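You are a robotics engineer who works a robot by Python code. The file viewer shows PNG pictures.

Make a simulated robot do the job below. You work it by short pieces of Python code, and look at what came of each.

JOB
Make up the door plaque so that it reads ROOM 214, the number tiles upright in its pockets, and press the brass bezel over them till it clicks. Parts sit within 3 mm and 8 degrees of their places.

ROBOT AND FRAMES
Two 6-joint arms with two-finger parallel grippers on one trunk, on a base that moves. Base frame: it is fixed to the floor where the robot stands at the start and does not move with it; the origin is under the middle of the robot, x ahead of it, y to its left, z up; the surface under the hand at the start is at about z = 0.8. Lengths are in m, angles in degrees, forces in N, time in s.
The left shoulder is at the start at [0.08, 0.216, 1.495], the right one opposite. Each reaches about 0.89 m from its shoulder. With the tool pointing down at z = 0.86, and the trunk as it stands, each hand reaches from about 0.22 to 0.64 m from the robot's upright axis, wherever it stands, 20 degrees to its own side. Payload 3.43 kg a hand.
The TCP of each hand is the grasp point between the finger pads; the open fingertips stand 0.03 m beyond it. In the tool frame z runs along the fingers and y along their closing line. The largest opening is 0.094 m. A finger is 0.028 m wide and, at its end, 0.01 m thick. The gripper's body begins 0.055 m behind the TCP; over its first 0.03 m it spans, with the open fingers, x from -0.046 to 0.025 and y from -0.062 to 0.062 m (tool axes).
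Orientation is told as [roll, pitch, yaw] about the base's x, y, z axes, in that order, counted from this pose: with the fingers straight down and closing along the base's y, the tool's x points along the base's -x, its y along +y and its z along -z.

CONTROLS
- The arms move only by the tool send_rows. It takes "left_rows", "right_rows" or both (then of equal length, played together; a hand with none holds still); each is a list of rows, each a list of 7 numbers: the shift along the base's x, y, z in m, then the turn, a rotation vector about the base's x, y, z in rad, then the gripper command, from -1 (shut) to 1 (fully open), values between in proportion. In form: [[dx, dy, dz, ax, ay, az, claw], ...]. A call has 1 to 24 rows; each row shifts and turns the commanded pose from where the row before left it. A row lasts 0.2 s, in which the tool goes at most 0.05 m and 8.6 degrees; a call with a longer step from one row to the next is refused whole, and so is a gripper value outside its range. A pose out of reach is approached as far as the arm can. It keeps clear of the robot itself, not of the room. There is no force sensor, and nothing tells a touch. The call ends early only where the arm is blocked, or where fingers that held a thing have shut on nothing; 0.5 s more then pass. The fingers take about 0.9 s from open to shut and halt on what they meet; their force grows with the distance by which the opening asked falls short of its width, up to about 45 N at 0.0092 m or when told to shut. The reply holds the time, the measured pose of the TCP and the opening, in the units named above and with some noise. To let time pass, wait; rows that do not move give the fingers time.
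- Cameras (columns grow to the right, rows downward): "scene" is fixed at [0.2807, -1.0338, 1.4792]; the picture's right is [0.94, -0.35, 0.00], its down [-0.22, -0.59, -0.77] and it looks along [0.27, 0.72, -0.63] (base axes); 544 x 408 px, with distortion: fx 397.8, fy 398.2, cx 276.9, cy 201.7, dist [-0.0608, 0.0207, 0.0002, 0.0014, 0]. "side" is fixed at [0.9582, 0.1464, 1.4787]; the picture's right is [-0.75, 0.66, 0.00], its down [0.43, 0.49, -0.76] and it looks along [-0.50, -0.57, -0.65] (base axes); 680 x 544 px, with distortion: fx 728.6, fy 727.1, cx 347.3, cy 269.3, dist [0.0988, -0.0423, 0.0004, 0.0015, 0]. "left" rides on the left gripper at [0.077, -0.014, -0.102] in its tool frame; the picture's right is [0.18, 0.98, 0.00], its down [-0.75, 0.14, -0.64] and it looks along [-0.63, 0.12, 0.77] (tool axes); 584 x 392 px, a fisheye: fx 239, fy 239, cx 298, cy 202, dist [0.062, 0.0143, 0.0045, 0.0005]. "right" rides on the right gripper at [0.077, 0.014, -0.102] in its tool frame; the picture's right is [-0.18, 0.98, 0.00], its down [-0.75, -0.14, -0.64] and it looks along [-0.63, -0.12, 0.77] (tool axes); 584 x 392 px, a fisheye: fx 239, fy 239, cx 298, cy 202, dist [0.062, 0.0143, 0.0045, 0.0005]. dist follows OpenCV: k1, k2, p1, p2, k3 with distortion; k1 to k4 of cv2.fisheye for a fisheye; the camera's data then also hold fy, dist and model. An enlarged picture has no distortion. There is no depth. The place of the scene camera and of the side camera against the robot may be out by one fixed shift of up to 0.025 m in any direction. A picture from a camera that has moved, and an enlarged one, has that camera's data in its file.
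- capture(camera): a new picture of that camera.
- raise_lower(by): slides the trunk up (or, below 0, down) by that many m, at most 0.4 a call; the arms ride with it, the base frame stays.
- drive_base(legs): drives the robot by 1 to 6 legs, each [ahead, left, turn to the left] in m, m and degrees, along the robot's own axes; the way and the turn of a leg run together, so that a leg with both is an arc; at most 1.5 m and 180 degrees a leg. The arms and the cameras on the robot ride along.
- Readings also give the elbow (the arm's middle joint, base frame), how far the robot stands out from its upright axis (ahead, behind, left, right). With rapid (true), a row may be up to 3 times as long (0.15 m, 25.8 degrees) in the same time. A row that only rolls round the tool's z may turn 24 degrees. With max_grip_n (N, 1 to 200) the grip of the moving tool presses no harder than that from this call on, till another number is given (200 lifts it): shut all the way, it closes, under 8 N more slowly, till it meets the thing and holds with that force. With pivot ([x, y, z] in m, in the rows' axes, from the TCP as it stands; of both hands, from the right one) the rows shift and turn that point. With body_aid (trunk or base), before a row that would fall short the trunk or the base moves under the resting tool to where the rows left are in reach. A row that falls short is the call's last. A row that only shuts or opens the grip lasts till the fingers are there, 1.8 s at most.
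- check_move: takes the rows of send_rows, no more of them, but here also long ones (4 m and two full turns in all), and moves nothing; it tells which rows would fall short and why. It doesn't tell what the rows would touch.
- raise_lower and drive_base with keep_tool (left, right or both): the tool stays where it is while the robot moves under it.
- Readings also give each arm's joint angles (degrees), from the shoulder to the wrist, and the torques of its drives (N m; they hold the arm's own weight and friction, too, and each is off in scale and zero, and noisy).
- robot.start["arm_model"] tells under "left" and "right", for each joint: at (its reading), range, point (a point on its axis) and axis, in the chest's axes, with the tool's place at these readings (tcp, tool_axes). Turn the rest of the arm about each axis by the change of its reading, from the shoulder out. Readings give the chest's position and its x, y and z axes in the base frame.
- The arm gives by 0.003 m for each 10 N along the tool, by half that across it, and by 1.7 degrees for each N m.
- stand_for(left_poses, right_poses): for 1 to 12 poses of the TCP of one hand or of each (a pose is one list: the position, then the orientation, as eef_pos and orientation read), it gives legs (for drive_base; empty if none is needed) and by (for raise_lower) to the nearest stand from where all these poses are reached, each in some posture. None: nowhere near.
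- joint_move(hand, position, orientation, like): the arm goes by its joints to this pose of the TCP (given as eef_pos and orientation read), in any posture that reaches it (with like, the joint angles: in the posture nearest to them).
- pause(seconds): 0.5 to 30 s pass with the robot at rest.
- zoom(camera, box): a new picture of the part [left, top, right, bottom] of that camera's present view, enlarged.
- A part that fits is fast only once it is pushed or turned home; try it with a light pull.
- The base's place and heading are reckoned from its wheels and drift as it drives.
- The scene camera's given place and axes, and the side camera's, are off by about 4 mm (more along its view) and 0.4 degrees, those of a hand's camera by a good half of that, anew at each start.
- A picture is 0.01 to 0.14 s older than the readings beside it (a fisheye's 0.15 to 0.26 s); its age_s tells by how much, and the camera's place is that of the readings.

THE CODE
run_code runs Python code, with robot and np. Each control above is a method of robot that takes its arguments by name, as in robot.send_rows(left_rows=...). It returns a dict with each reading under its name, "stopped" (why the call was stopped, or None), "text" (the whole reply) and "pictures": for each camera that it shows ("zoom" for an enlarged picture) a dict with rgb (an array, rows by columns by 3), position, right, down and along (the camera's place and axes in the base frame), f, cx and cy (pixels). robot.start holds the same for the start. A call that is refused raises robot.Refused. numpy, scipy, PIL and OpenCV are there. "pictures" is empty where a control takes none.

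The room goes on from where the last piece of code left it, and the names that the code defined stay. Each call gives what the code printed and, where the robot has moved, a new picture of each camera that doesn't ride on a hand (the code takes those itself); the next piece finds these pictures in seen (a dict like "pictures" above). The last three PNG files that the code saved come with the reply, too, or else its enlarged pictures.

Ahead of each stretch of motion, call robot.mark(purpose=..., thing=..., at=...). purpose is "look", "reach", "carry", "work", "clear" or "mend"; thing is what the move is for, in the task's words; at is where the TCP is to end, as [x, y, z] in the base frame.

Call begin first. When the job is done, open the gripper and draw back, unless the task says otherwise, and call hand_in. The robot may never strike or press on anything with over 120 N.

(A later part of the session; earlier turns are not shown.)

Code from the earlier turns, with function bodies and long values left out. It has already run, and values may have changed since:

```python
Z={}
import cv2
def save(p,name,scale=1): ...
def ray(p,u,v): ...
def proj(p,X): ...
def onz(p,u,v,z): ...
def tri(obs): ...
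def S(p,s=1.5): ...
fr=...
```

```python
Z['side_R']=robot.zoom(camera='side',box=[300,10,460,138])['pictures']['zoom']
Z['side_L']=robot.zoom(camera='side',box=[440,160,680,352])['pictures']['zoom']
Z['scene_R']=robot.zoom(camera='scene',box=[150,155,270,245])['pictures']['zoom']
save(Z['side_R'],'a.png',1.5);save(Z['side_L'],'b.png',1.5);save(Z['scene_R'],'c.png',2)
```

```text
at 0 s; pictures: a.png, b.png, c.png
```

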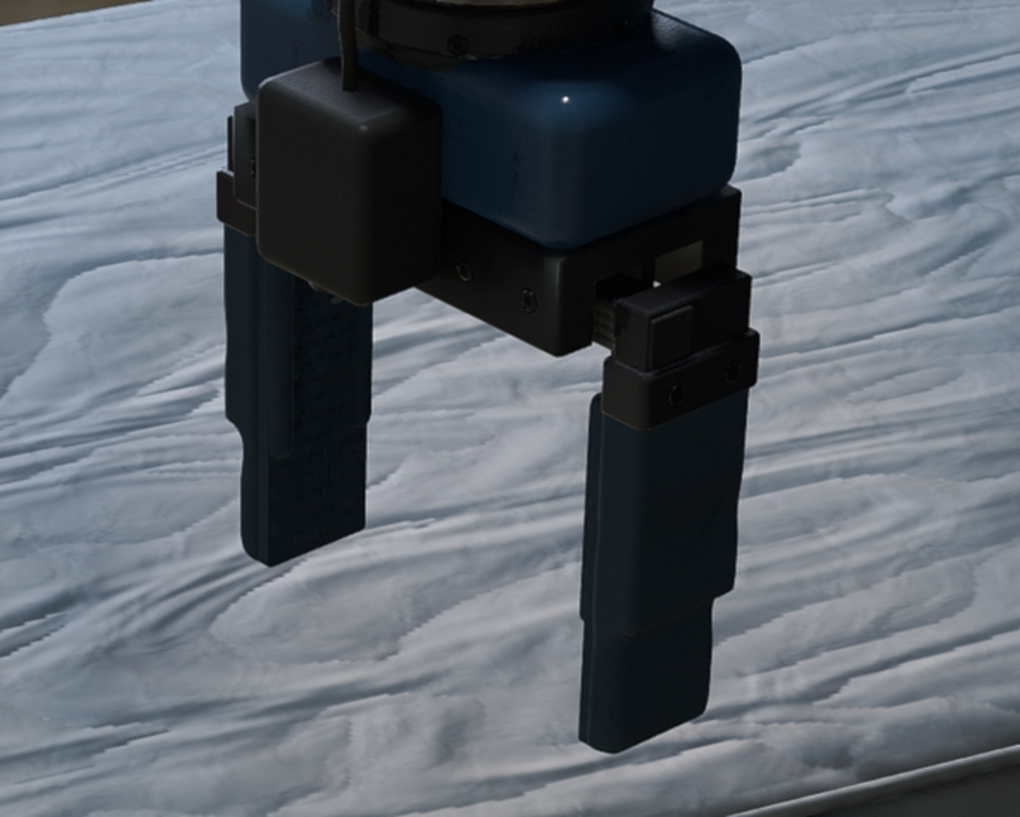

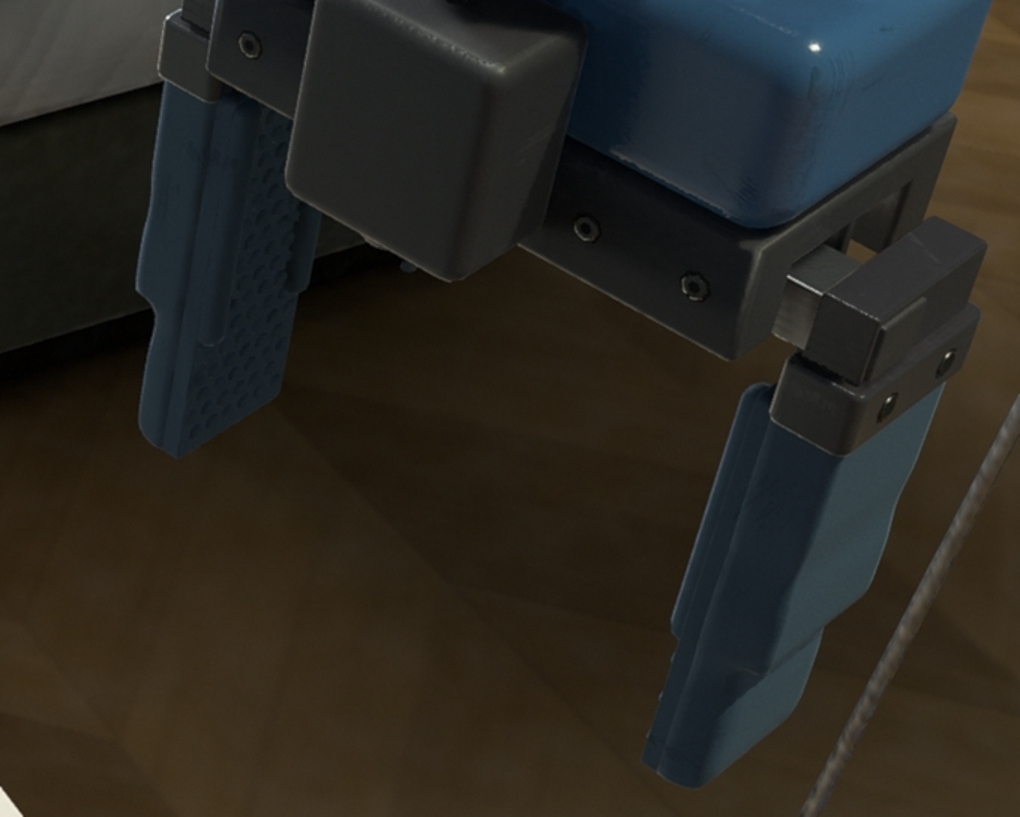

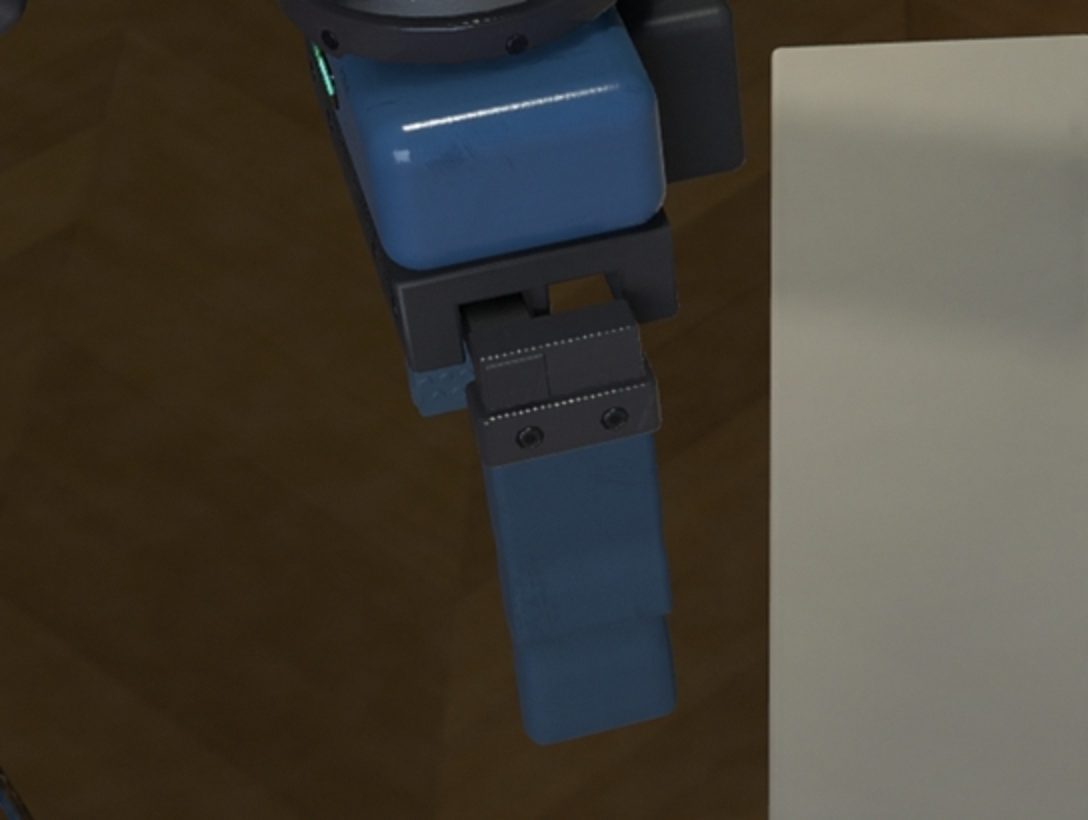

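```python
from scipy.optimize import least_squares
from scipy.spatial.transform import Rotation as Rot
def camof(k):
    return 'side' if k.startswith('side') else 'scene' if k.startswith('scene') else 'left' if k[0]=='L' else 'right'
P={}; PR={}
def addp(n,v,prior=None):
    P[n]=v
    if prior is not None: PR[n]=(v,prior)
for c in ['side','scene']:
    for i in range(3): addp(f'{c}_t{i}',0,0.014); addp(f'{c}_r{i}',0,np.radians(0.3))
for c in ['left','right']:
    for i in range(3): addp(f'{c}_t{i}',0,0.0018); addp(f'{c}_r{i}',0,np.radians(0.18))
def corr(k,P):
    p=Z[k];c=camof(k)
    R=np.array([p['right'],p['down'],p['along']]).T
    U,_,Vt=np.linalg.svd(R);R=U@Vt
    t=np.array([P[f'{c}_t{i}'] for i in range(3)]);r=np.array([P[f'{c}_r{i}'] for i in range(3)])
    g=k.split('_')[0]
    if f'{g}#t0' in P:
        t=t+np.array([P[f'{g}#t{i}'] for i in range(3)]);r=r+np.array([P[f'{g}#r{i}'] for i in range(3)])
    q=dict(p);q['position']=np.array(p['position'])+R@t
    R2=R@Rot.from_rotvec(r).as_matrix()
    q['right'],q['down'],q['along']=R2.T
    return q
def addview(g):
    for i in range(3): addp(f'{g}#t{i}',0,0.0004); addp(f'{g}#r{i}',0,np.radians(0.06))
addview('L0');addview('R0')
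for n,(x,y,th) in {'1':(.52,-.47,25),'3':(.58,-.485,175),'4':(.64,-.51,170),'7':(.5,-.55,-25),'5':(.56,-.57,-105),'2':(.62,-.59,-90)}.items():
    addp(n+'x',x);addp(n+'y',y);addp(n+'a',np.radians(th))
addp('tz',0.82);addp('tL',0.044);addp('tW',0.034);addp('tH',0.012)
addp('fx',0.63);addp('fy',-0.24);addp('fa',np.radians(-14));addp('fz',0.825);addp('fL',0.053);addp('fW',0.155);addp('fH',0.004)
addp('pL',0.046,0.01);addp('pW',0.036,0.01);addp('pitch',0.05,0.01)
addp('bx',0.55);addp('by',-0.64);addp('ba',np.radians(72));addp('bz',0.825);addp('bL',0.06);addp('bW',0.16);addp('bH',0.016)
addp('wL',0.04,0.01);addp('wW',0.03,0.01)
addp('tipw',0.026,0.004)
def place(x,y,a,z,loc):
    loc=np.atleast_2d(loc);c,s=np.cos(a),np.sin(a)
    return np.stack([x+c*loc[:,0]-s*loc[:,1],y+s*loc[:,0]+c*loc[:,1],z+loc[:,2]],1)
SG={'TL':(1,1),'TR':(1,-1),'BR':(-1,-1),'BL':(-1,1)}
def corner(P,o,c,low=0):
    d='t' if o[0].isdigit() else o[0]
    return place(P[o+'x'],P[o+'y'],P[o+'a'],P.get(o+'z',P[d+'z']),[SG[c][0]*P[d+'L']/2,SG[c][1]*P[d+'W']/2,-low*P[d+'H']])[0]
OBS=[]
def ob(k,s,o,low=0,**kw):
    for c,uv in kw.items(): OBS.append((k,S(uv,s),(lambda P,o=o,c=c,low=low:corner(P,o,c,low)),1.0,f'{o}{c}{low}'))
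ob('side_t1',1.5,'2',TL=(110,264),TR=(279,183),BR=(413,295),BL=(245,377));ob('side_t1',1.5,'2',1,BL=(252,423),BR=(421,340))
ob('side_t1',1.5,'5',TL=(490,154),TR=(667,96),BR=(766,221),BL=(587,281));ob('side_t1',1.5,'5',1,BL=(593,325),BR=(771,264))
ob('side_t1',1.5,'4',TL=(470,449),TR=(557,559),BR=(311,656),BL=(227,543));ob('side_t1',1.5,'4',1,BR=(319,703),TR=(565,605))
ob('side_t1',1.5,'3',TL=(868,393),TR=(970,497),BR=(741,597),BL=(640,491))
ob('side_t2',1.5,'1',TL=(653,545),TR=(483,486),BR=(618,346),BL=(785,402))
ob('side_t2',1.5,'7',TL=(354,239),TR=(315,133),BR=(546,91),BL=(590,195))
ob('scene_t',2,'1',TL=(187,117),TR=(295,208),BR=(147,314),BL=(39,219))
ob('scene_t',2,'4',TL=(727,284),TR=(673,163),BR=(860,128),BL=(923,246))
ob('scene_t',2,'2',TL=(1035,574),TR=(884,631),BR=(769,460),BL=(914,407))
ob('scene_t',2,'5',TL=(691,612),TR=(520,641),BR=(459,460),BL=(622,433))
ob('scene_t',2,'7',TL=(331,496),TR=(334,644),BR=(109,637),BL=(113,490))
ob('scene_t',2,'3',TL=(412,254),TR=(360,135),BR=(545,95),BL=(604,210))
ob('R0_tray',1.5,'1',TL=(644,404),TR=(541,452),BR=(451,346));ob('R0_tray',1.5,'1',1,BL=(560,269))
ob('R0_tray',1.5,'3',BR=(612,604),BL=(504,611));ob('R0_tray',1.5,'3',1,TL=(486,488),TR=(599,479))
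ob('R0_tray',1.5,'7',1,BL=(287,275));ob('R0_tray',1.5,'5',1,BR=(304,476));ob('R0_tray',1.5,'2',1,BR=(296,618))
ob('L0_tray',1.5,'1',TL=(315,480),TR=(265,503),BR=(143,354),BL=(200,329))
ob('L0_tray',1.5,'4',TL=(276,680),TR=(346,701),BR=(385,783),BL=(323,765))
ob('L0_tray',1.5,'2',TL=(135,690),TR=(71,610),BR=(163,626),BL=(220,703))
ob('L0_tray',1.5,'3',TL=(248,545),TR=(327,568),BR=(377,673),BL=(306,654))
for k,v in fr.items(): ob(k,1.5,'f',TR=v[0],BR=v[1],BL=v[2],TL=v[3])
ob('side_pk',1.5,'f',1,BL=(820,685));ob('scene_plaque',1.5,'f',1,TR=(469,430),BR=(295,441))
ob('side_bz',1.5,'b',BR=(58,380),BL=(850,180),TL=(953,329),TR=(136,544));ob('side_bz',1.5,'b',1,TR=(147,606),TL=(959,391))
ob('scene_bz',2,'b',BR=(885,369),BL=(170,440),TL=(135,202),TR=(805,140))
Rp=np.array(robot.start['right_eef_pos']);Lp=np.array(robot.start['left_eef_pos'])
def tip(T,sx,sy): return lambda P: T+np.array([sx*P['tipw']/2,sy*0.047,-0.03])
OBS+= [('side_R',S((272,567)),tip(Rp,1,-1),3,'tip'),('side_R',S((365,529)),tip(Rp,-1,-1),3,'tip'),('side_R',S((580,740)),tip(Rp,1,1),3,'tip'),
 ('side_L',S((178,459)),tip(Lp,1,-1),3,'tip'),('side_L',S((279,396)),tip(Lp,-1,-1),3,'tip'),('side_L',S((642,762)),tip(Lp,1,1),3,'tip'),('scene_R',S((422,416),2),tip(Rp,-1,1),3,'tip')]
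def solve(P,OBS,EO=[],free=None,verbose=True):
    names=list(P) if free is None else free
    x0=np.array([P[n] for n in names],float)
    ks=set(o[0] for o in OBS)|set(e[0] for e in EO)
    def res(x):
        Q=dict(P);Q.update(zip(names,x));C={k:corr(k,Q) for k in ks}
        r=[(proj(C[k],f(Q))[0]-uv)/s for k,uv,f,s,_ in OBS]
        for k,uv,f,s,_ in EO:
            a,b=proj(C[k],f(Q));d=(b-a)/np.linalg.norm(b-a)
            r.append(((uv-a)@np.array([-d[1],d[0]]))/s)
        r.append(np.array([(Q[n]-PR[n][0])/PR[n][1] if n in PR else (Q[n]-P[n])/1.0 for n in names]))
        return np.concatenate(r)
    s=least_squares(res,x0,x_scale=0.001,loss='soft_l1',f_scale=2.0)
    Q=dict(P);Q.update(zip(names,s.x))
    sd=dict(zip(names,np.sqrt(np.diag(np.linalg.inv(s.jac.T@s.jac)))))
    if verbose: print('rms',np.sqrt(np.mean(s.fun**2)),len(s.fun))
    return Q,sd,s.fun
P,sd,r=solve(P,OBS)
def show(P,sd,names=None):
    print('; '.join(f"{n} {np.degrees(P[n]):.2f}±{np.degrees(sd[n]):.2f}" if (n.endswith('a') or n[-2:-1]=='r') else f"{n} {P[n]*1000:.1f}±{sd[n]*1000:.1f}" for n in (names or sd) if n in sd))
show(P,sd)
for i,o in enumerate(OBS):
    if np.abs(r[2*i:2*i+2]).max()>1.2 or o[4]=='tip': print(o[0],o[4],r[2*i:2*i+2])
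```

```text
rms 0.4923328728959422 304
side_t0 14.3±1.5; side_r0 -0.06±0.08; side_t1 7.8±1.0; side_r1 -0.04±0.09; side_t2 14.2±2.6; side_r2 -0.35±0.08; scene_t0 -8.2±2.0; scene_r0 -0.13±0.12; scene_t1 11.7±1.9; scene_r1 -0.06±0.11; scene_t2 12.6±2.8; scene_r2 0.14±0.13; left_t0 -0.2±0.9; left_r0 -0.01±0.13; left_t1 1.0±1.3; left_r1 -0.23±0.12; left_t2 -1.4±1.3; left_r2 0.09±0.10; right_t0 -1.1±1.3; right_r0 0.04±0.14; right_t1 0.4±1.2; right_r1 -0.03±0.15; right_t2 1.5±1.2; right_r2 -0.17±0.15; L0#t0 -0.0±0.4; L0#r0 -0.00±0.06; L0#t1 0.0±0.4; L0#r1 -0.02±0.06; L0#t2 -0.1±0.4; L0#r2 0.01±0.06; R0#t0 -0.1±0.4; R0#r0 0.00±0.06; R0#t1 0.0±0.4; R0#r1 -0.00±0.06; R0#t2 0.1±0.4; R0#r2 -0.02±0.06; 1x 489.8±0.7; 1y -520.8±1.1; 1a 21.51±0.24; 3x 561.1±0.7; 3y -534.7±1.2; 3a 175.46±0.25; 4x 623.9±0.8; 4y -568.3±1.3; 4a 172.96±0.26; 7x 465.0±0.8; 7y -612.4±1.3; 7a -22.55±0.29; 5x 536.2±0.8; 5y -630.8±1.4; 5a -99.43±0.25; 2x 602.2±0.8; 2y -650.5±1.5; 2a -88.18±0.24; tz 819.9±1.0; tL 45.6±0.2; tW 35.7±0.1; tH 10.4±0.2; fx 621.8±0.9; fy -238.9±0.7; fa -14.10±0.11; fz 821.5±1.1; fL 52.7±0.3; fW 155.1±0.5; fH 3.7±0.4; pL 46.0±10.0; pW 36.0±10.0; pitch 50.0±10.0; bx 519.6±0.8; by -706.9±1.6; ba 75.35±0.16; bz 823.2±1.1; bL 59.4±0.4; bW 161.7±0.5; bH 14.5±0.3; wL 40.0±10.0; wW 30.0±10.0; tipw 26.4±0.9
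side_t1 2BL0 [-1.2427  0.6151]
scene_t 4TL0 [ 1.8995 -0.6096]
L0_tray 1TR0 [-1.3311 -1.6269]
L0_tray 4BR0 [2.5655 1.5907]
L0_tray 3BR0 [1.4711 0.9226]
side_R tip [0.0628 0.0127]
side_R tip [ 0.1051 -0.0192]
side_R tip [-0.4812 -0.5913]
side_L tip [0.4631 0.3662]
side_L tip [0.1254 0.2275]
side_L tip [-0.4047 -0.3022]
scene_R tip [0.2822 0.1838]
at 0 s; pictures: none, as the robot has not moved
```

```python
from scipy.ndimage import map_coordinates, gaussian_filter
def sub(P,o,i,c,low=0):
    d='p' if o[0]=='f' else 'w'
    return place(P[o+'x'],P[o+'y'],P[o+'a'],P[o+'z'],[SG[c][0]*P[d+'L']/2,SG[c][1]*P[d+'W']/2+i*P['pitch'],0])[0]
for i,cs in {-1:[(180,158),(413,71),(502,208),(262,300)],0:[(298,362),(539,267),(636,416),(388,516)],1:[(427,584),(677,480),(782,643),(526,753)]}.items():
    for c,uv in zip(['TR','BR','BL','TL'],cs): OBS.append(('side_pk',S(uv),(lambda P,i=i,c=c:sub(P,'f',i,c)),1.,'pk'))
for i,cs in {-1:[(353,458),(297,348),(141,388),(196,497)],0:[(615,389),(553,283),(402,321),(463,428)],1:[(868,322),(801,220),(655,257),(721,361)]}.items():
    for c,uv in zip(['TL','BL','BR','TR'],cs): OBS.append(('side_bz',S(uv),(lambda P,i=i,c=c:sub(P,'b',i,c)),1.,'win'))
PR.pop('pL');PR.pop('pW');PR.pop('pitch');PR.pop('wL');PR.pop('wW')
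P,sd,r=solve(P,OBS)
ORD=['TL','TR','BR','BL']
def edges_of(o):
    E=[((lambda P,o=o,a=ORD[j],b=ORD[(j+1)%4]:np.array([corner(P,o,a),corner(P,o,b)])),f'{o}:{ORD[j]}-{ORD[(j+1)%4]}') for j in range(4)]
    if o[0] in 'fb':
        for i in (-1,0,1):
            E+=[((lambda P,o=o,i=i,a=ORD[j],b=ORD[(j+1)%4]:np.array([sub(P,o,i,a),sub(P,o,i,b)])),f'{o}{i}:{ORD[j]}-{ORD[(j+1)%4]}') for j in range(4)]
    return E
def measure(k,f,P,rng=3.0,n=10,ming=1.2,cam=None):
    img=Z[k]['rgb'].astype(float);a,b=proj(cam or corr(k,P),f(P));L=np.linalg.norm(b-a);d=(b-a)/L;nn=np.array([-d[1],d[0]])
    ss=np.arange(-rng-1,rng+1.01,0.25);pts=[];ts=[];off=[]
    for t in np.linspace(0.12,0.88,n):
        c=a+(b-a)*t
        if not(8<c[0]<img.shape[1]-8 and 8<c[1]<img.shape[0]-8): continue
        al=np.linspace(-1,1,9)*min(6,L*0.04)
        g=c[None,None]+ss[:,None,None]*nn+al[None,:,None]*d
        pr=np.stack([map_coordinates(img[...,j],[g[...,1],g[...,0]],order=1).mean(1) for j in range(3)],1)
        gr=np.linalg.norm(gaussian_filter(pr,(3,0),order=(1,0),mode='nearest'),axis=1)*4
        j=np.argmax(gr[4:-4])+4
        if gr[j]<ming or j==4 or j==len(ss)-5: continue
        dd=0.5*(gr[j-1]-gr[j+1])/(gr[j-1]-2*gr[j]+gr[j+1]);s=ss[j]+0.25*dd
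        pts.append(c+s*nn);ts.append(t);off.append(s)
    if len(pts)<4: return None
    ts=np.array(ts);off=np.array(off);best=None
    for i in range(len(ts)):
        for j in range(i+1,len(ts)):
            m=np.abs(off-(off[i]+(off[j]-off[i])*(ts-ts[i])/(ts[j]-ts[i])))<0.35
            if best is None or m.sum()>best.sum(): best=m
    if best.sum()<max(4,0.6*len(ts)): return None
    co=np.polyfit(ts[best],off[best],1);tt=np.array([ts[best].min(),ts[best].max()])
    return a+(b-a)*tt[:,None]+np.polyval(co,tt)[:,None]*nn
def collect(k,objs,P,rng=2.5,s=0.35,skip=()):
    out=[]
    for o in objs:
        for f,nm in edges_of(o):
            if any(nm.startswith(x) for x in skip): continue
            m=measure(k,f,P,rng)
            if m is not None: out.append((k,m,f,s,nm))
    return out
EO=[]
for k,objs in {'side_t1':'2543','side_t2':'17','side_bz':'b','side_pk':'f','scene_t':'123457','scene_bz':'b','scene_plaque':'f','L0_pk':'f','R0_tray':'13','L0_tray':'1234'}.items():
    e=collect(k,objs,P,rng=2);print(k,len(e));EO+=e
OBS2=[(k,uv,f,s*(1 if n=='tip' else 2),n) for k,uv,f,s,n in OBS]
P,sd,r=solve(P,OBS2,EO);show(P,sd)
def overlay(k,P,objs,name,scale=1.5,eo=None,extra=[]):
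    im=cv2.resize(Z[k]['rgb'],None,fx=scale,fy=scale,interpolation=cv2.INTER_CUBIC).copy();C=corr(k,P)
    def pt(a): return tuple(np.round(((a+0.5)*scale-0.5)*16).astype(int).tolist())
    for seg in [f(P) for o in objs for f,_ in edges_of(o)]+list(extra):
        a,b=proj(C,np.array(seg));cv2.line(im,pt(a),pt(b),(0,255,0),1,cv2.LINE_AA,4)
    for e in (eo or []):
        if e[0]==k:
            for a in e[1]: cv2.circle(im,pt(a),32,(255,0,0),-1,cv2.LINE_AA,4)
    save(im,name)
overlay('side_pk',P,'f','a.png',eo=EO)
C=corr('side_t2',P)
print('tray corner',onz(C,*S((979,641)),P['tz']-P['tH']),[ (z,proj(C,onz(C,*S((979,641)),P['tz']-P['tH'])*[1,1,0]+[0,0,z])*1.5) for z in (0.8,0.802,0.804)])
```

```text
rms 0.47940021480026673 352
side_t1 16
side_t2 8
side_bz 16
side_pk 16
scene_t 24
scene_bz 14
scene_plaque 16
L0_pk 16
R0_tray 8
L0_tray 16
rms 0.5288756273819961 652
side_t0 13.6±1.1; side_r0 -0.08±0.03; side_t1 7.6±0.5; side_r1 -0.00±0.06; side_t2 13.3±2.0; side_r2 -0.39±0.05; scene_t0 -10.1±1.2; scene_r0 -0.11±0.04; scene_t1 11.9±1.1; scene_r1 0.07±0.07; scene_t2 12.4±2.3; scene_r2 0.04±0.07; left_t0 -0.3±0.7; left_r0 -0.19±0.09; left_t1 0.8±1.1; left_r1 -0.13±0.08; left_t2 -3.2±0.9; left_r2 0.11±0.08; right_t0 -0.3±1.2; right_r0 -0.01±0.13; right_t1 0.4±1.1; right_r1 -0.07±0.14; right_t2 1.9±1.0; right_r2 -0.09±0.13; L0#t0 -0.0±0.4; L0#r0 -0.02±0.06; L0#t1 0.0±0.4; L0#r1 -0.01±0.06; L0#t2 -0.1±0.4; L0#r2 0.01±0.06; R0#t0 -0.0±0.4; R0#r0 -0.00±0.06; R0#t1 0.0±0.4; R0#r1 -0.01±0.06; R0#t2 0.1±0.4; R0#r2 -0.01±0.06; 1x 490.2±0.7; 1y -520.4±0.9; 1a 21.39±0.13; 3x 561.6±0.7; 3y -534.2±1.0; 3a 175.40±0.14; 4x 624.5±0.7; 4y -567.9±1.1; 4a 172.94±0.14; 7x 465.4±0.7; 7y -612.1±1.1; 7a -22.57±0.15; 5x 536.7±0.7; 5y -630.6±1.2; 5a -99.56±0.14; 2x 602.7±0.7; 2y -650.2±1.3; 2a -88.13±0.14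; tz 819.9±0.8; tL 45.8±0.1; tW 35.9±0.1; tH 10.5±0.3; fx 622.3±0.7; fy -238.6±0.6; fa -14.06±0.08; fz 821.9±0.8; fL 53.0±0.2; fW 155.3±0.4; fH 4.0±0.6; pL 46.8±0.1; pW 36.8±0.1; pitch 51.7±0.1; bx 520.0±0.8; by -706.6±1.4; ba 75.42±0.09; bz 822.9±0.8; bL 59.9±0.2; bW 162.1±0.4; bH 14.4±0.5; wL 40.5±0.1; wW 30.5±0.1; tipw 26.4±0.9
tray corner [ 0.4702 -0.4475  0.8094] [(0.8, array([[979.7814, 681.1599]])), (0.802, array([[979.5631, 672.609 ]])), (0.804, array([[979.3443, 664.0359]]))]
at 0 s; pictures: a.png
```

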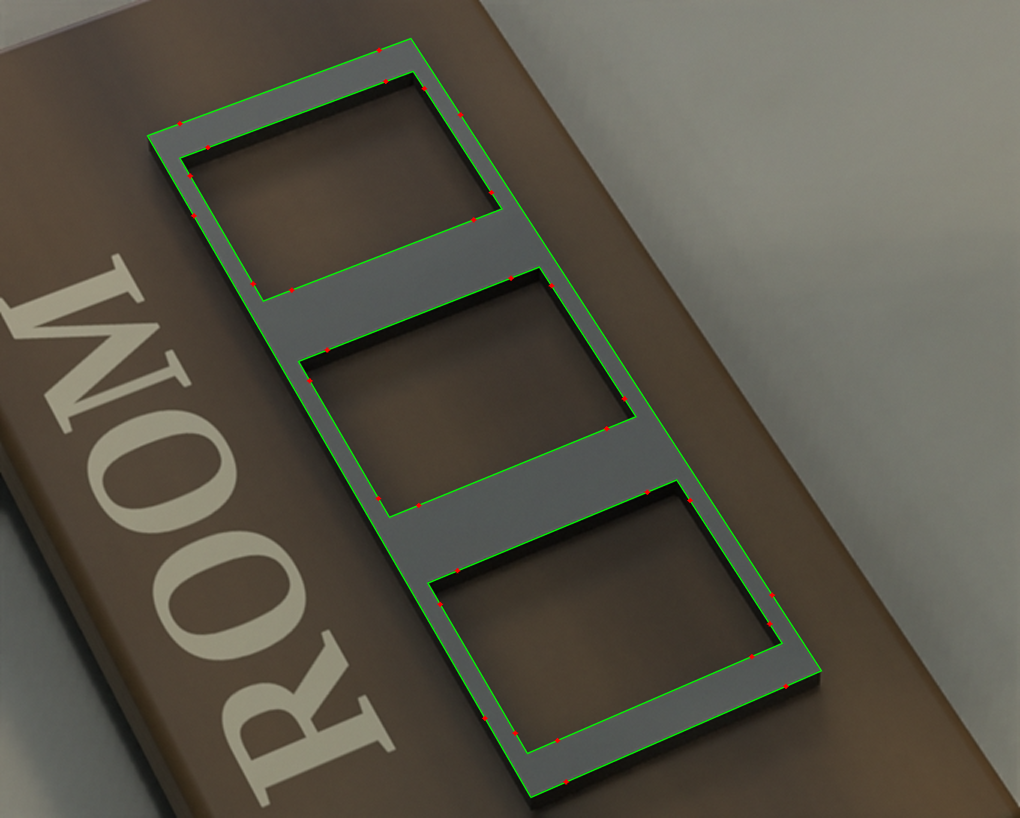

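```python
Z['side_full']=robot.start['pictures']['side'];Z['scene_full']=robot.start['pictures']['scene']
Cs=corr('scene_full',P);Cd=corr('side_full',P);Cr=corr('R0',P)
print('table edge',onz(Cs,235,160,0.8),onz(Cs,235,400,0.8),onz(Cd,540,482,0.8),onz(Cd,222,66,0.8))
print('base wheels',[onz(Cs,*uv,0.08) for uv in [(186,360),(180,385),(150,398),(30,365),(170,270)]])
print('base top',[onz(Cs,*uv,0.25) for uv in [(181,330),(170,355),(140,373),(30,355),(170,270),(150,248)]])
print('under table',[[onz(Cr,*uv,z) for z in (0,0.2,0.4)] for uv in [(230,58),(390,75)]])
print('bed',[onz(Cr,*uv,0) for uv in [(138,5),(146,62)]],[onz(Cd,*uv,0) for uv in [(380,262),(470,238)]])
def pocket(i,P=None):
    P=P or globals()['P'];return place(P['fx'],P['fy'],P['fa'],P['fz'],[0,i*P['pitch'],0])[0]
poses=[[P['2x'],P['2y'],0.843,0,0,-88],[P['1x'],P['1y'],0.843,0,0,21],[P['4x'],P['4y'],0.843,0,0,-7],[P['bx'],P['by'],0.843,0,0,75],[*pocket(1)[:2],0.85,0,0,-14],[*pocket(-1)[:2],0.85,0,0,166],[*pocket(0)[:2],0.835,0,0,-14],[P['1x'],P['1y'],0.92,0,0,21]]
print(np.array(poses))
print(robot.stand_for(right_poses=[[float(a) for a in p] for p in poses]))
save(Z['scene_full'],'a.png',2)
Z['R0_under']=robot.zoom(camera='right',box=[60,0,500,160])['pictures']['zoom'];save(Z['R0_under'],'b.png',1.5)
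```

```text
table edge [ 0.5034 -0.0462  0.8   ] [ 0.3087 -0.7316  0.8   ] [ 0.5078 -0.0433  0.8   ] [ 0.2169 -1.0697  0.8   ]
base wheels [array([ 0.2181, -0.2041,  0.08  ]), array([ 0.1798, -0.2916,  0.08  ]), array([ 0.073 , -0.3027,  0.08  ]), array([-0.3382, -0.0297,  0.08  ]), array([0.2317, 0.2568, 0.08  ])]
base top [array([ 0.2296, -0.1884,  0.25  ]), array([ 0.1782, -0.27  ,  0.25  ]), array([ 0.0774, -0.3003,  0.25  ]), array([-0.2665, -0.1138,  0.25  ]), array([0.2366, 0.0987, 0.25  ]), array([0.1754, 0.2501, 0.25  ])]
under table [[array([ 0.3208, -0.7872,  0.    ]), array([ 0.3116, -0.7307,  0.2   ]), array([ 0.3024, -0.6741,  0.4   ])], [array([ 0.519 , -0.0883,  0.    ]), array([ 0.4745, -0.1564,  0.2   ]), array([ 0.4299, -0.2245,  0.4   ])]]
bed [array([-0.0455, -1.1281,  0.    ]), array([ 0.2092, -1.1939,  0.    ])] [array([-0.2717, -1.0829,  0.    ]), array([-0.5737, -0.982 ,  0.    ])]
[[  0.6027  -0.6502   0.843    0.       0.     -88.    ]
 [  0.4902  -0.5204   0.843    0.       0.      21.    ]
 [  0.6245  -0.5679   0.843    0.       0.      -7.    ]
 [  0.52    -0.7066   0.843    0.       0.      75.    ]
 [  0.6349  -0.1884   0.85     0.       0.     -14.    ]
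 [  0.6098  -0.2887   0.85     0.       0.     166.    ]
 [  0.6223  -0.2386   0.835    0.       0.     -14.    ]
 [  0.4902  -0.5204   0.92     0.       0.      21.    ]]
{'stopped': None, 'text': 'legs: [[0.15, -0.15, 0.0], [0.0, 0.0, 15.0]]\nby: -0.1', 'legs': [[0.15, -0.15, 0.0], [0.0, 0.0, 15.0]], 'by': -0.1, 'pictures': {}}
at 0 s; pictures: scene, side, a.png, b.png
```

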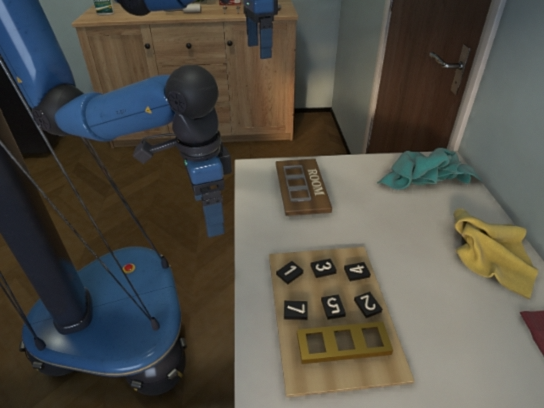

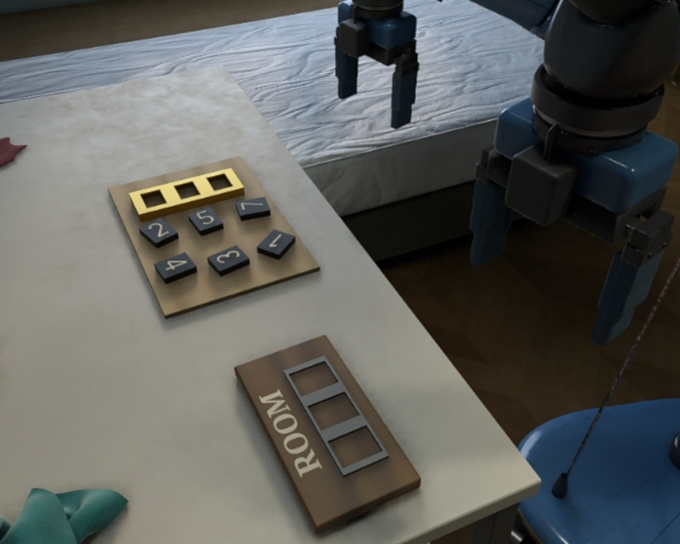

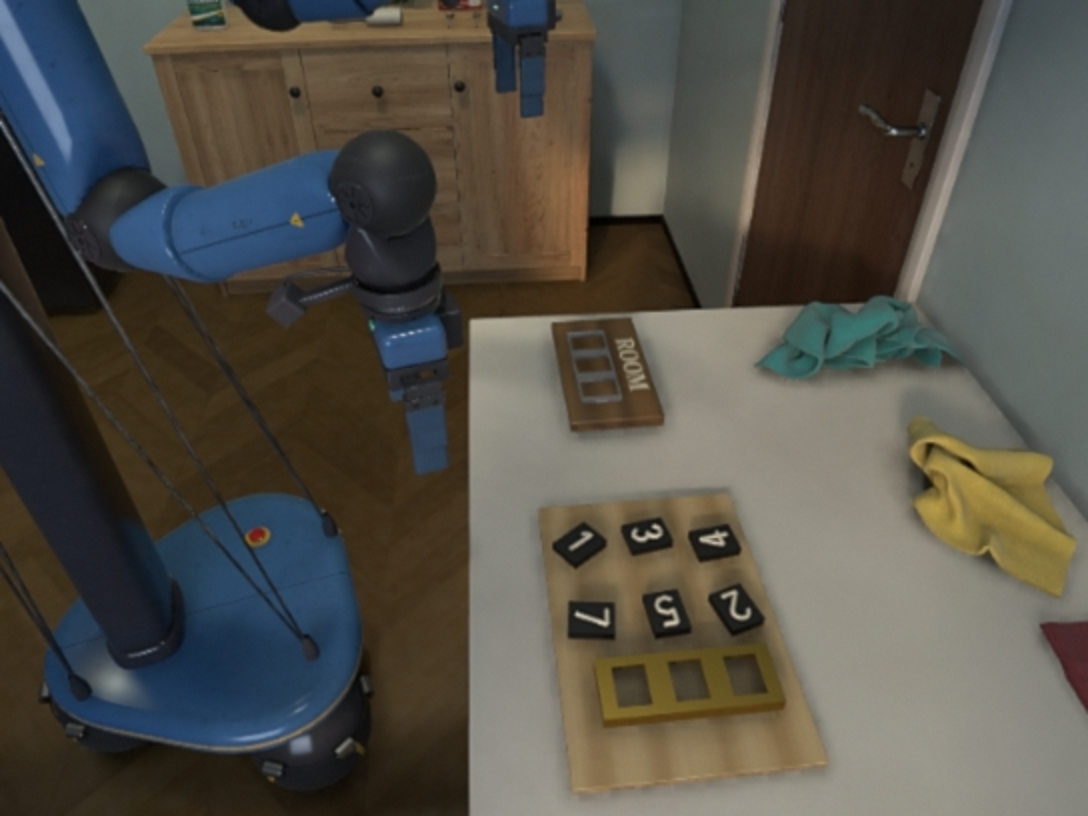

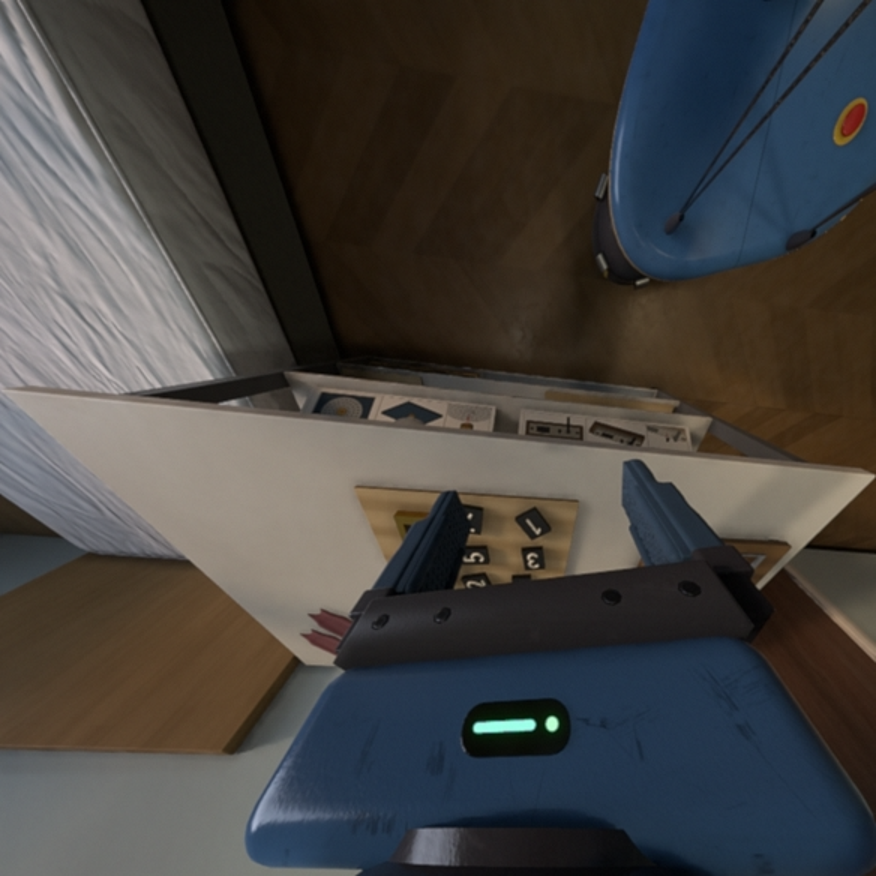

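```python
AM=robot.start['arm_model']['right']
def ik_down(X,yaw,base,cz):
    bx,by,h=base;R=Rot.from_euler('z',-h,degrees=True)
    q=R.apply(np.array(X)-[bx,by,cz]);sh=np.array(AM['point'][1]);el=np.array(AM['point'][3]);wr=np.array(AM['point'][5])
    w=q+[0,0,0.205]-sh;j1=-np.degrees(np.arctan2(w[1],w[0]));r=np.hypot(*w[:2]);D=np.linalg.norm(w)
    a=np.linalg.norm(el-sh);b=np.linalg.norm(wr-el)
    if D>a+b: return None
    al=np.degrees(np.arctan2(r,-w[2]));A=np.degrees(np.arccos((a*a+D*D-b*b)/2/a/D));B=np.degrees(np.arccos((b*b+D*D-a*a)/2/b/D))
    u0=np.degrees(np.arctan2(np.hypot(*(el-sh)[:2]),-(el-sh)[2]));f0=np.degrees(np.arctan2(np.hypot(*(wr-el)[:2]),-(wr-el)[2]))
    j2=5.04+(al-A-u0);j6=-112.77-(al+B-f0);j4=-j6-j2
    return np.round([j1,j2,j4,j6,-(yaw-h)-j1,(a+b-D)*1000])
pts={'2':([P['2x'],P['2y']],-88),'1':([P['1x'],P['1y']],21),'4':([P['4x'],P['4y']],-97),'b':([P['bx'],P['by']],75),'p1':(pocket(1)[:2],-14),'p0':(pocket(0)[:2],-14),'p-1':(pocket(-1)[:2],76)}
for base,cz in [((0,-0.25,30),1.495),((-0.03,-0.24,30),1.44),((-0.02,-0.25,32),1.45),((-0.04,-0.22,30),1.42)]:
    print(base,cz,'L',Rot.from_euler('z',base[2],degrees=True).apply(Lp)+[base[0],base[1],cz-1.495],'R',Rot.from_euler('z',base[2],degrees=True).apply(Rp)+[base[0],base[1],cz-1.495])
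    for n,(xy,yaw) in pts.items(): print('  ',n,ik_down([*xy,0.84],yaw,base,cz),ik_down([*xy,0.91],yaw,base,cz))
```

```text
(0, -0.25, 30) 1.495 L [0.5329 0.0074 1.1446] R [ 0.54   -0.4964  1.0207]
   2 [ 61.  31.  36. -67.  57.  14.] [ 61.  24.  61. -85.  57.  59.]
   1 [ 52.  -1.  82. -81. -43. 122.] [ 52.  -3.  97. -94. -43. 176.]
   4 [ 51.  26.  44. -70.  76.  26.] [ 51.  21.  66. -87.  76.  72.]
   b [  72.   22.   51.  -73. -117.   39.] [  72.   18.   70.  -88. -117.   85.]
   p1 [  6.  34.  31. -65.  38.   9.] [  6.  26.  58. -84.  38.  53.]
   p0 [ 10.  24.  47. -72.  34.  31.] [ 10.  20.  68. -87.  34.  77.]
   p-1 [ 16.  18.  57. -75. -62.  50.] [ 16.  15.  75. -90. -62.  98.]
(-0.03, -0.24, 30) 1.44 L [0.5029 0.0174 1.0896] R [ 0.51   -0.4864  0.9657]
   2 [ 60.  33.  44. -77.  58.  26.] [ 60.  29.  63. -92.  58.  65.]
   1 [ 51.   2.  88. -90. -42. 144.] [  51.    2.  101. -103.  -42.  193.]
   4 [ 51.  28.  51. -79.  76.  38.] [ 51.  26.  68. -94.  76.  78.]
   b [  71.   24.   58.  -82. -116.   53.] [  71.   22.   74.  -96. -116.   95.]
   p1 [  8.  33.  44. -76.  36.  25.] [  8.  29.  63. -92.  36.  65.]
   p0 [ 13.  26.  56. -81.  31.  48.] [ 13.  23.  72. -95.  31.  89.]
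   p-1 [ 18.  20.  64. -84. -64.  67.] [ 18.  19.  78. -98. -64. 110.]
(-0.02, -0.25, 32) 1.45 L [0.5036 0.0259 1.0996] R [ 0.5283 -0.4774  0.9757]
   2 [ 63.  30.  47. -77.  57.  31.] [ 63.  26.  66. -92.  57.  72.]
   1 [ 54.  -0.  89. -89. -43. 146.] [  54.   -0.  102. -102.  -43.  197.]
   4 [ 53.  26.  54. -79.  76.  44.] [ 53.  23.  71. -94.  76.  86.]
   b [  73.   22.   60.  -82. -116.   58.] [  73.   20.   75.  -95. -116.  100.]
   p1 [  9.  30.  46. -76.  37.  29.] [  9.  27.  65. -92.  37.  70.]
   p0 [ 14.  23.  58. -81.  32.  52.] [ 14.  21.  74. -95.  32.  94.]
   p-1 [ 19.  18.  65. -84. -63.  71.] [ 19.  17.  80. -97. -63. 115.]
(-0.04, -0.22, 30) 1.42 L [0.4929 0.0374 1.0696] R [ 0.5    -0.4664  0.9457]
   2 [ 61.  36.  42. -78.  57.  22.] [ 61.  33.  61. -93.  57.  59.]
   1 [ 54.   5.  89. -94. -45. 146.] [  54.    5.  101. -106.  -45.  192.]
   4 [ 52.  31.  50. -81.  75.  37.] [ 52.  29.  67. -96.  75.  75.]
   b [  72.   28.   56.  -84. -117.   49.] [  72.   26.   71.  -97. -117.   88.]
   p1 [ 10.  32.  50. -81.  34.  35.] [ 10.  29.  66. -95.  34.  73.]
   p0 [ 15.  25.  60. -85.  29.  57.] [ 15.  24.  74. -98.  29.  96.]
   p-1 [ 21.  21.  67. -88. -67.  75.] [  21.   20.   80. -101.  -67.  116.]
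at 0 s; pictures: none, as the robot has not moved
```

```python
robot.mark(purpose='reach',thing='number tile 2',at=[float(P['2x']),float(P['2y']),0.843])
r1=robot.drive_base(legs=[[-0.073,-0.237,32]])
print(r1['text'])
if r1['stopped'] is None:
    r1=robot.raise_lower(by=-0.05);print(r1['text'])
```

```text
t: 2.9
left_eef_pos: [0.5185, 0.0305, 1.1448]
left_orientation: [0.0, 0.0, 31.9]
left_finger_gap: 0.0939
left_joint angles: [-26.8, 41.6, 0.0, 73.5, 0.0, -115.1, 26.8]
left_joint torques: [0.15, 19.8, 0.43, 6.52, -0.05, -0.1, 0.09]
left_elbow: [0.2141, 0.0049, 1.249]
right_eef_pos: [0.5414, -0.475, 1.0194]
right_orientation: [0.0, 0.0, 31.7]
right_finger_gap: 0.094
right_joint angles: [45.4, 5.1, 0.0, 107.7, 0.0, -112.8, -45.4]
right_joint torques: [0.13, 9.25, -0.32, 6.02, 0.06, -0.04, 0.0]
right_elbow: [0.2443, -0.4035, 1.1346]
trunk travel left (down, up): [-0.827, 0.013]
robot x, y, heading: [-0.0044, -0.2457, 32.0]
stands out: [0.643, 0.393, 0.336, 0.546]
chest position: [-0.0043, -0.2445, 1.4946]
chest axes: [[0.8501, 0.5266, -0.0001], [-0.5266, 0.8501, 0.0007], [0.0005, -0.0006, 1.0]]
t: 4.1
left_eef_pos: [0.5196, 0.0313, 1.0957]
left_orientation: [0.0, -0.1, 31.9]
left_finger_gap: 0.0939
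left_joint angles: [-26.8, 41.8, 0.0, 73.5, 0.0, -115.2, 26.8]
left_joint torques: [0.33, 18.79, 0.1, 5.86, -0.11, 0.11, 0.11]
left_elbow: [0.2171, 0.0053, 1.1993]
right_eef_pos: [0.5416, -0.4744, 0.9707]
right_orientation: [0.0, 0.0, 31.7]
right_finger_gap: 0.094
right_joint angles: [45.4, 5.1, 0.0, 107.7, 0.0, -112.8, -45.4]
right_joint torques: [0.07, 8.58, -0.32, 5.86, 0.01, 0.07, -0.01]
right_elbow: [0.2422, -0.4032, 1.0855]
trunk travel left (down, up): [-0.777, 0.063]
robot x, y, heading: [-0.0044, -0.2456, 32.0]
stands out: [0.643, 0.393, 0.336, 0.546]
chest position: [-0.0056, -0.2449, 1.4448]
chest axes: [[0.8501, 0.5267, 0.0], [-0.5267, 0.8501, 0.0002], [0.0001, -0.0002, 1.0]]
at 4 s; pictures: scene, side
```

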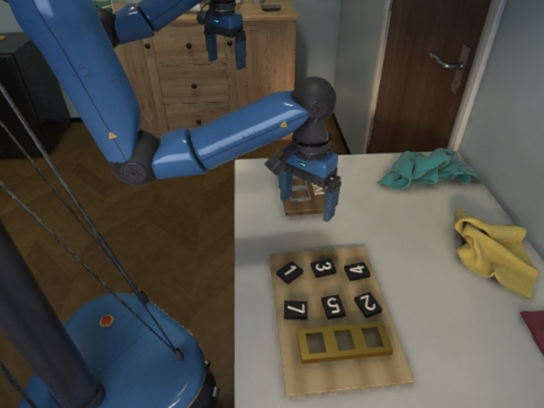

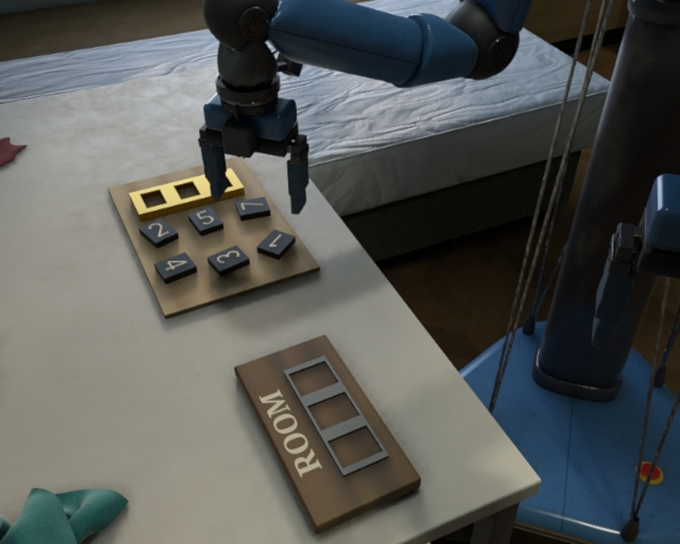

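```python
c=robot.capture(camera='right');print(c.keys());Z['R1']=c['pictures']['right']
Z['L1']=robot.capture(camera='left')['pictures']['left']
print(seen['side']['position'],seen['scene']['position'])
def zoom_on(key,full,pts,margin=8):
    uv=proj(corr(full,P),np.array(pts));lo=uv.min(0)-margin;hi=uv.max(0)+margin
    H,W=Z[full]['rgb'].shape[:2]
    box=[int(max(0,lo[0])),int(max(0,lo[1])),int(min(W,hi[0]+1)),int(min(H,hi[1]+1))]
    Z[key]=robot.zoom(camera=camof(full),box=box)['pictures']['zoom'];return box
def cs(objs): return [corner(P,o,c) for o in objs for c in ORD]
print(zoom_on('R1_a','R1',cs('137')),zoom_on('L1_a','L1',cs('f')))
save(Z['R1'],'a.png',1.5);overlay('R1_a',P,'123457','b.png');overlay('L1_a',P,'f','c.png')
print(Z['R1']['position'],Z['R1_a']['position'],Z['R1']['along'],Z['R1_a']['along'])
```

```text
dict_keys(['stopped', 'text', 'taken', 'pictures'])
[0.9582 0.1464 1.4787] [ 0.2807 -1.0338  1.4792]
[155, 0, 301, 136] [79, 0, 176, 88]
[ 0.4695 -0.5022  1.0728] [ 0.4695 -0.5022  1.0728] [ 0.5985  0.2301 -0.7674] [ 0.5985  0.2301 -0.7674]
at 4 s; pictures: a.png, b.png, c.png
```

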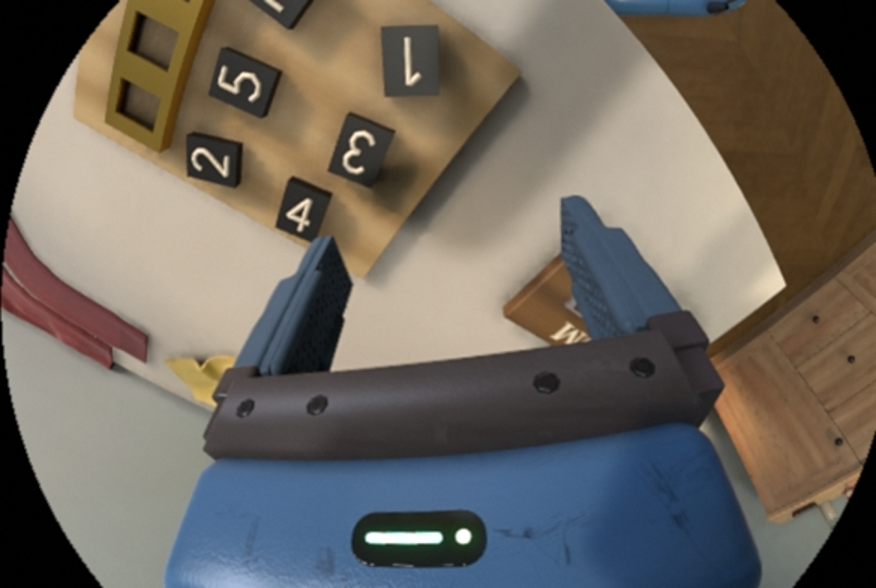

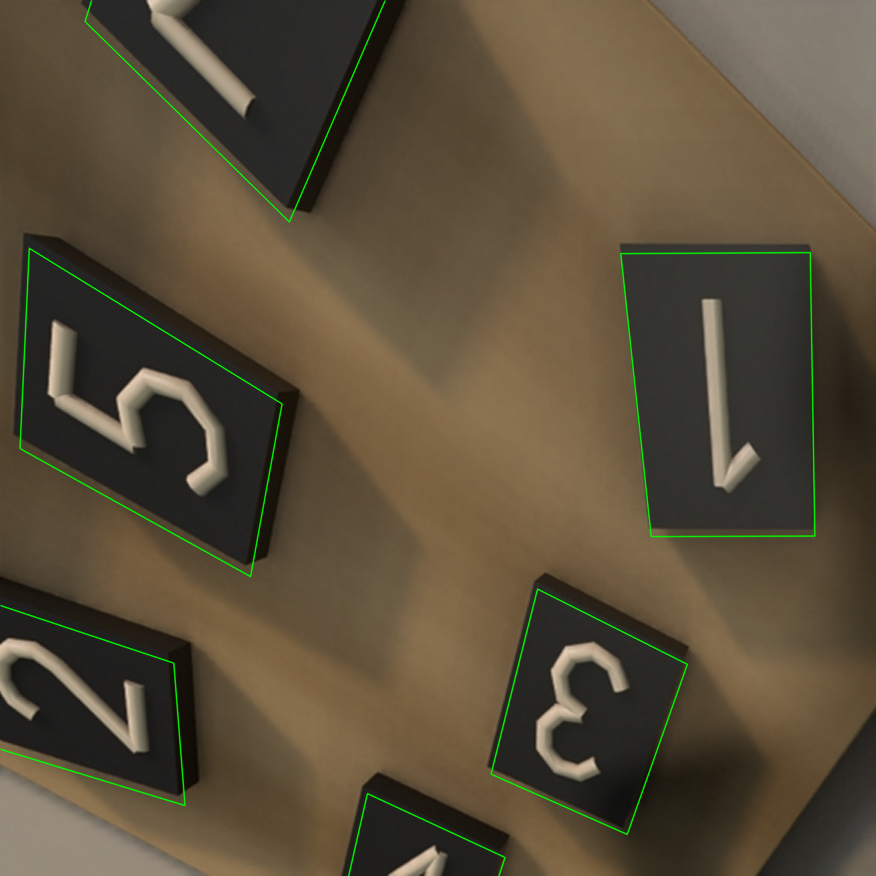

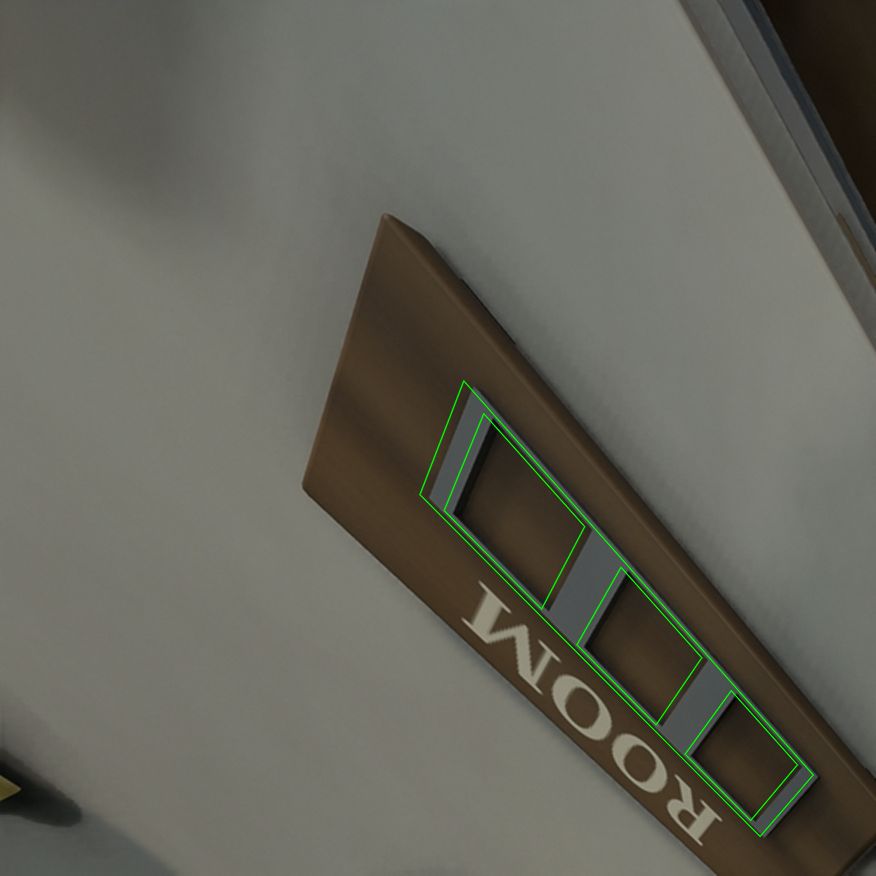

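```python
addp('Dx',0,0.004);addp('Dy',0,0.004);addp('Da',0,np.radians(0.5))
def drift(P,X): return Rot.from_euler('z',P['Da']).apply(X)+[P['Dx'],P['Dy'],0]
_corr0=corr
def corr(k,P):
    q=_corr0(k,P);g=k.split('_')[0]
    if g in('L0','R0') or camof(k) in('side','scene'):
        c,s=np.cos(P['Da']),np.sin(P['Da']);R=np.array([[c,-s,0],[s,c,0],[0,0,1]])
        q['position']=R@q['position']+[P['Dx'],P['Dy'],0]
        for a in('right','down','along'): q[a]=R@q[a]
    return q
def addview(g):
    for i in range(3): addp(f'{g}#t{i}',0,0.0005); addp(f'{g}#r{i}',0,np.radians(0.07))
addview('R1');addview('L1')
OBS=[(k,uv,(lambda P,f=f:drift(P,f(P))) if n=='tip' else f,s,n) for k,uv,f,s,n in OBS2 if n=='tip' or n.endswith('1')]
n0=len(OBS)
ob('R1_a',1.5,'1',BR=(620,244),BL=(809,244),TL=(813,528),TR=(649,529));ob('R1_a',1.5,'5',TR=(23,233),TL=(14,434));ob('R1_a',1.5,'3',BL=(488,765))
ob('L1_a',1.5,'f',TR=(429,498),BR=(472,386),BL=(818,777))
P,sd,r=solve(P,OBS,EO);OBS=OBS[:n0]
zoom_on('R1_b','R1',cs('24'))
EO+=collect('R1_a','135',P,skip=['3:TL-TR','3:TR'])+collect('R1_b','24',P)+collect('L1_a','f',P,s=0.6)
P,sd,r=solve(P,OBS,EO);show(P,sd)
def toolR(o): return Rot.from_euler('xyz',o,degrees=True).as_matrix()@np.diag([-1,1,-1.])
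def tipsegs(rd):
    T=np.array(rd['right_eef_pos']);R=toolR(rd['right_orientation']);g=rd['right_finger_gap']/2;w=P['tipw']/2
    return [[T+R@[-w,s*g,0.03],T+R@[w,s*g,0.03]] for s in(-1,1)]
sg=tipsegs(r1)
zoom_on('side_g1','side_full',np.reshape(sg,(-1,3)),20);zoom_on('scene_g1','scene_full',np.reshape(sg,(-1,3)),22)
overlay('side_g1',P,'','a.png',extra=sg);overlay('scene_g1',P,'','b.png',extra=sg);overlay('R1_b',P,'2345','c.png',eo=EO)
```

```text
rms 0.5954915592495837 461
rms 0.5773568176017637 507
side_t0 13.3±1.1; side_r0 -0.09±0.03; side_t1 7.6±0.5; side_r1 0.02±0.06; side_t2 12.6±1.9; side_r2 -0.39±0.05; scene_t0 -10.3±1.2; scene_r0 -0.11±0.04; scene_t1 12.1±1.1; scene_r1 0.09±0.07; scene_t2 11.7±2.2; scene_r2 0.05±0.06; left_t0 -0.6±0.7; left_r0 -0.19±0.09; left_t1 0.8±1.0; left_r1 -0.17±0.08; left_t2 -3.8±0.8; left_r2 0.11±0.08; right_t0 -0.0±1.0; right_r0 0.02±0.08; right_t1 0.5±0.9; right_r1 -0.05±0.10; right_t2 1.7±0.7; right_r2 -0.14±0.10; L0#t0 0.3±0.4; L0#r0 -0.04±0.06; L0#t1 0.1±0.4; L0#r1 0.04±0.06; L0#t2 0.1±0.4; L0#r2 0.03±0.05; R0#t0 -0.3±0.4; R0#r0 0.00±0.05; R0#t1 -0.0±0.4; R0#r1 -0.06±0.07; R0#t2 0.1±0.4; R0#r2 0.00±0.06; 1x 488.6±0.8; 1y -520.3±1.2; 1a 21.13±0.14; 3x 560.0±0.8; 3y -534.4±1.2; 3a 175.14±0.15; 4x 622.8±0.9; 4y -568.4±1.3; 4a 172.67±0.15; 7x 463.4±0.9; 7y -611.9±1.3; 7a -22.83±0.17; 5x 534.6±0.9; 5y -630.8±1.4; 5a -99.84±0.14; 2x 600.6±0.9; 2y -650.7±1.4; 2a -88.42±0.14; tz 819.7±0.8; tL 45.9±0.1; tW 35.9±0.1; tH 10.5±0.3; fx 622.2±0.8; fy -238.8±0.9; fa -14.32±0.11; fz 821.6±0.8; fL 53.1±0.2; fW 155.4±0.4; fH 4.0±0.6; pL 46.8±0.1; pW 36.9±0.1; pitch 51.8±0.1; bx 517.6±1.0; by -706.8±1.5; ba 75.15±0.12; bz 822.6±0.8; bL 59.9±0.2; bW 162.2±0.4; bH 14.4±0.5; wL 40.6±0.1; wW 30.5±0.1; tipw 26.5±0.9; Dx 0.8±0.9; Dy 2.6±1.1; Da -0.25±0.09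; R1#t0 0.6±0.5; R1#r0 -0.00±0.06; R1#t1 0.1±0.5; R1#r1 0.08±0.07; R1#t2 -0.0±0.5; R1#r2 -0.02±0.07; L1#t0 -0.5±0.5; L1#r0 0.03±0.07; L1#t1 -0.0±0.4; L1#r1 -0.09±0.08; L1#t2 -0.4±0.5; L1#r2 -0.03±0.06
at 4 s; pictures: a.png, b.png, c.png
```

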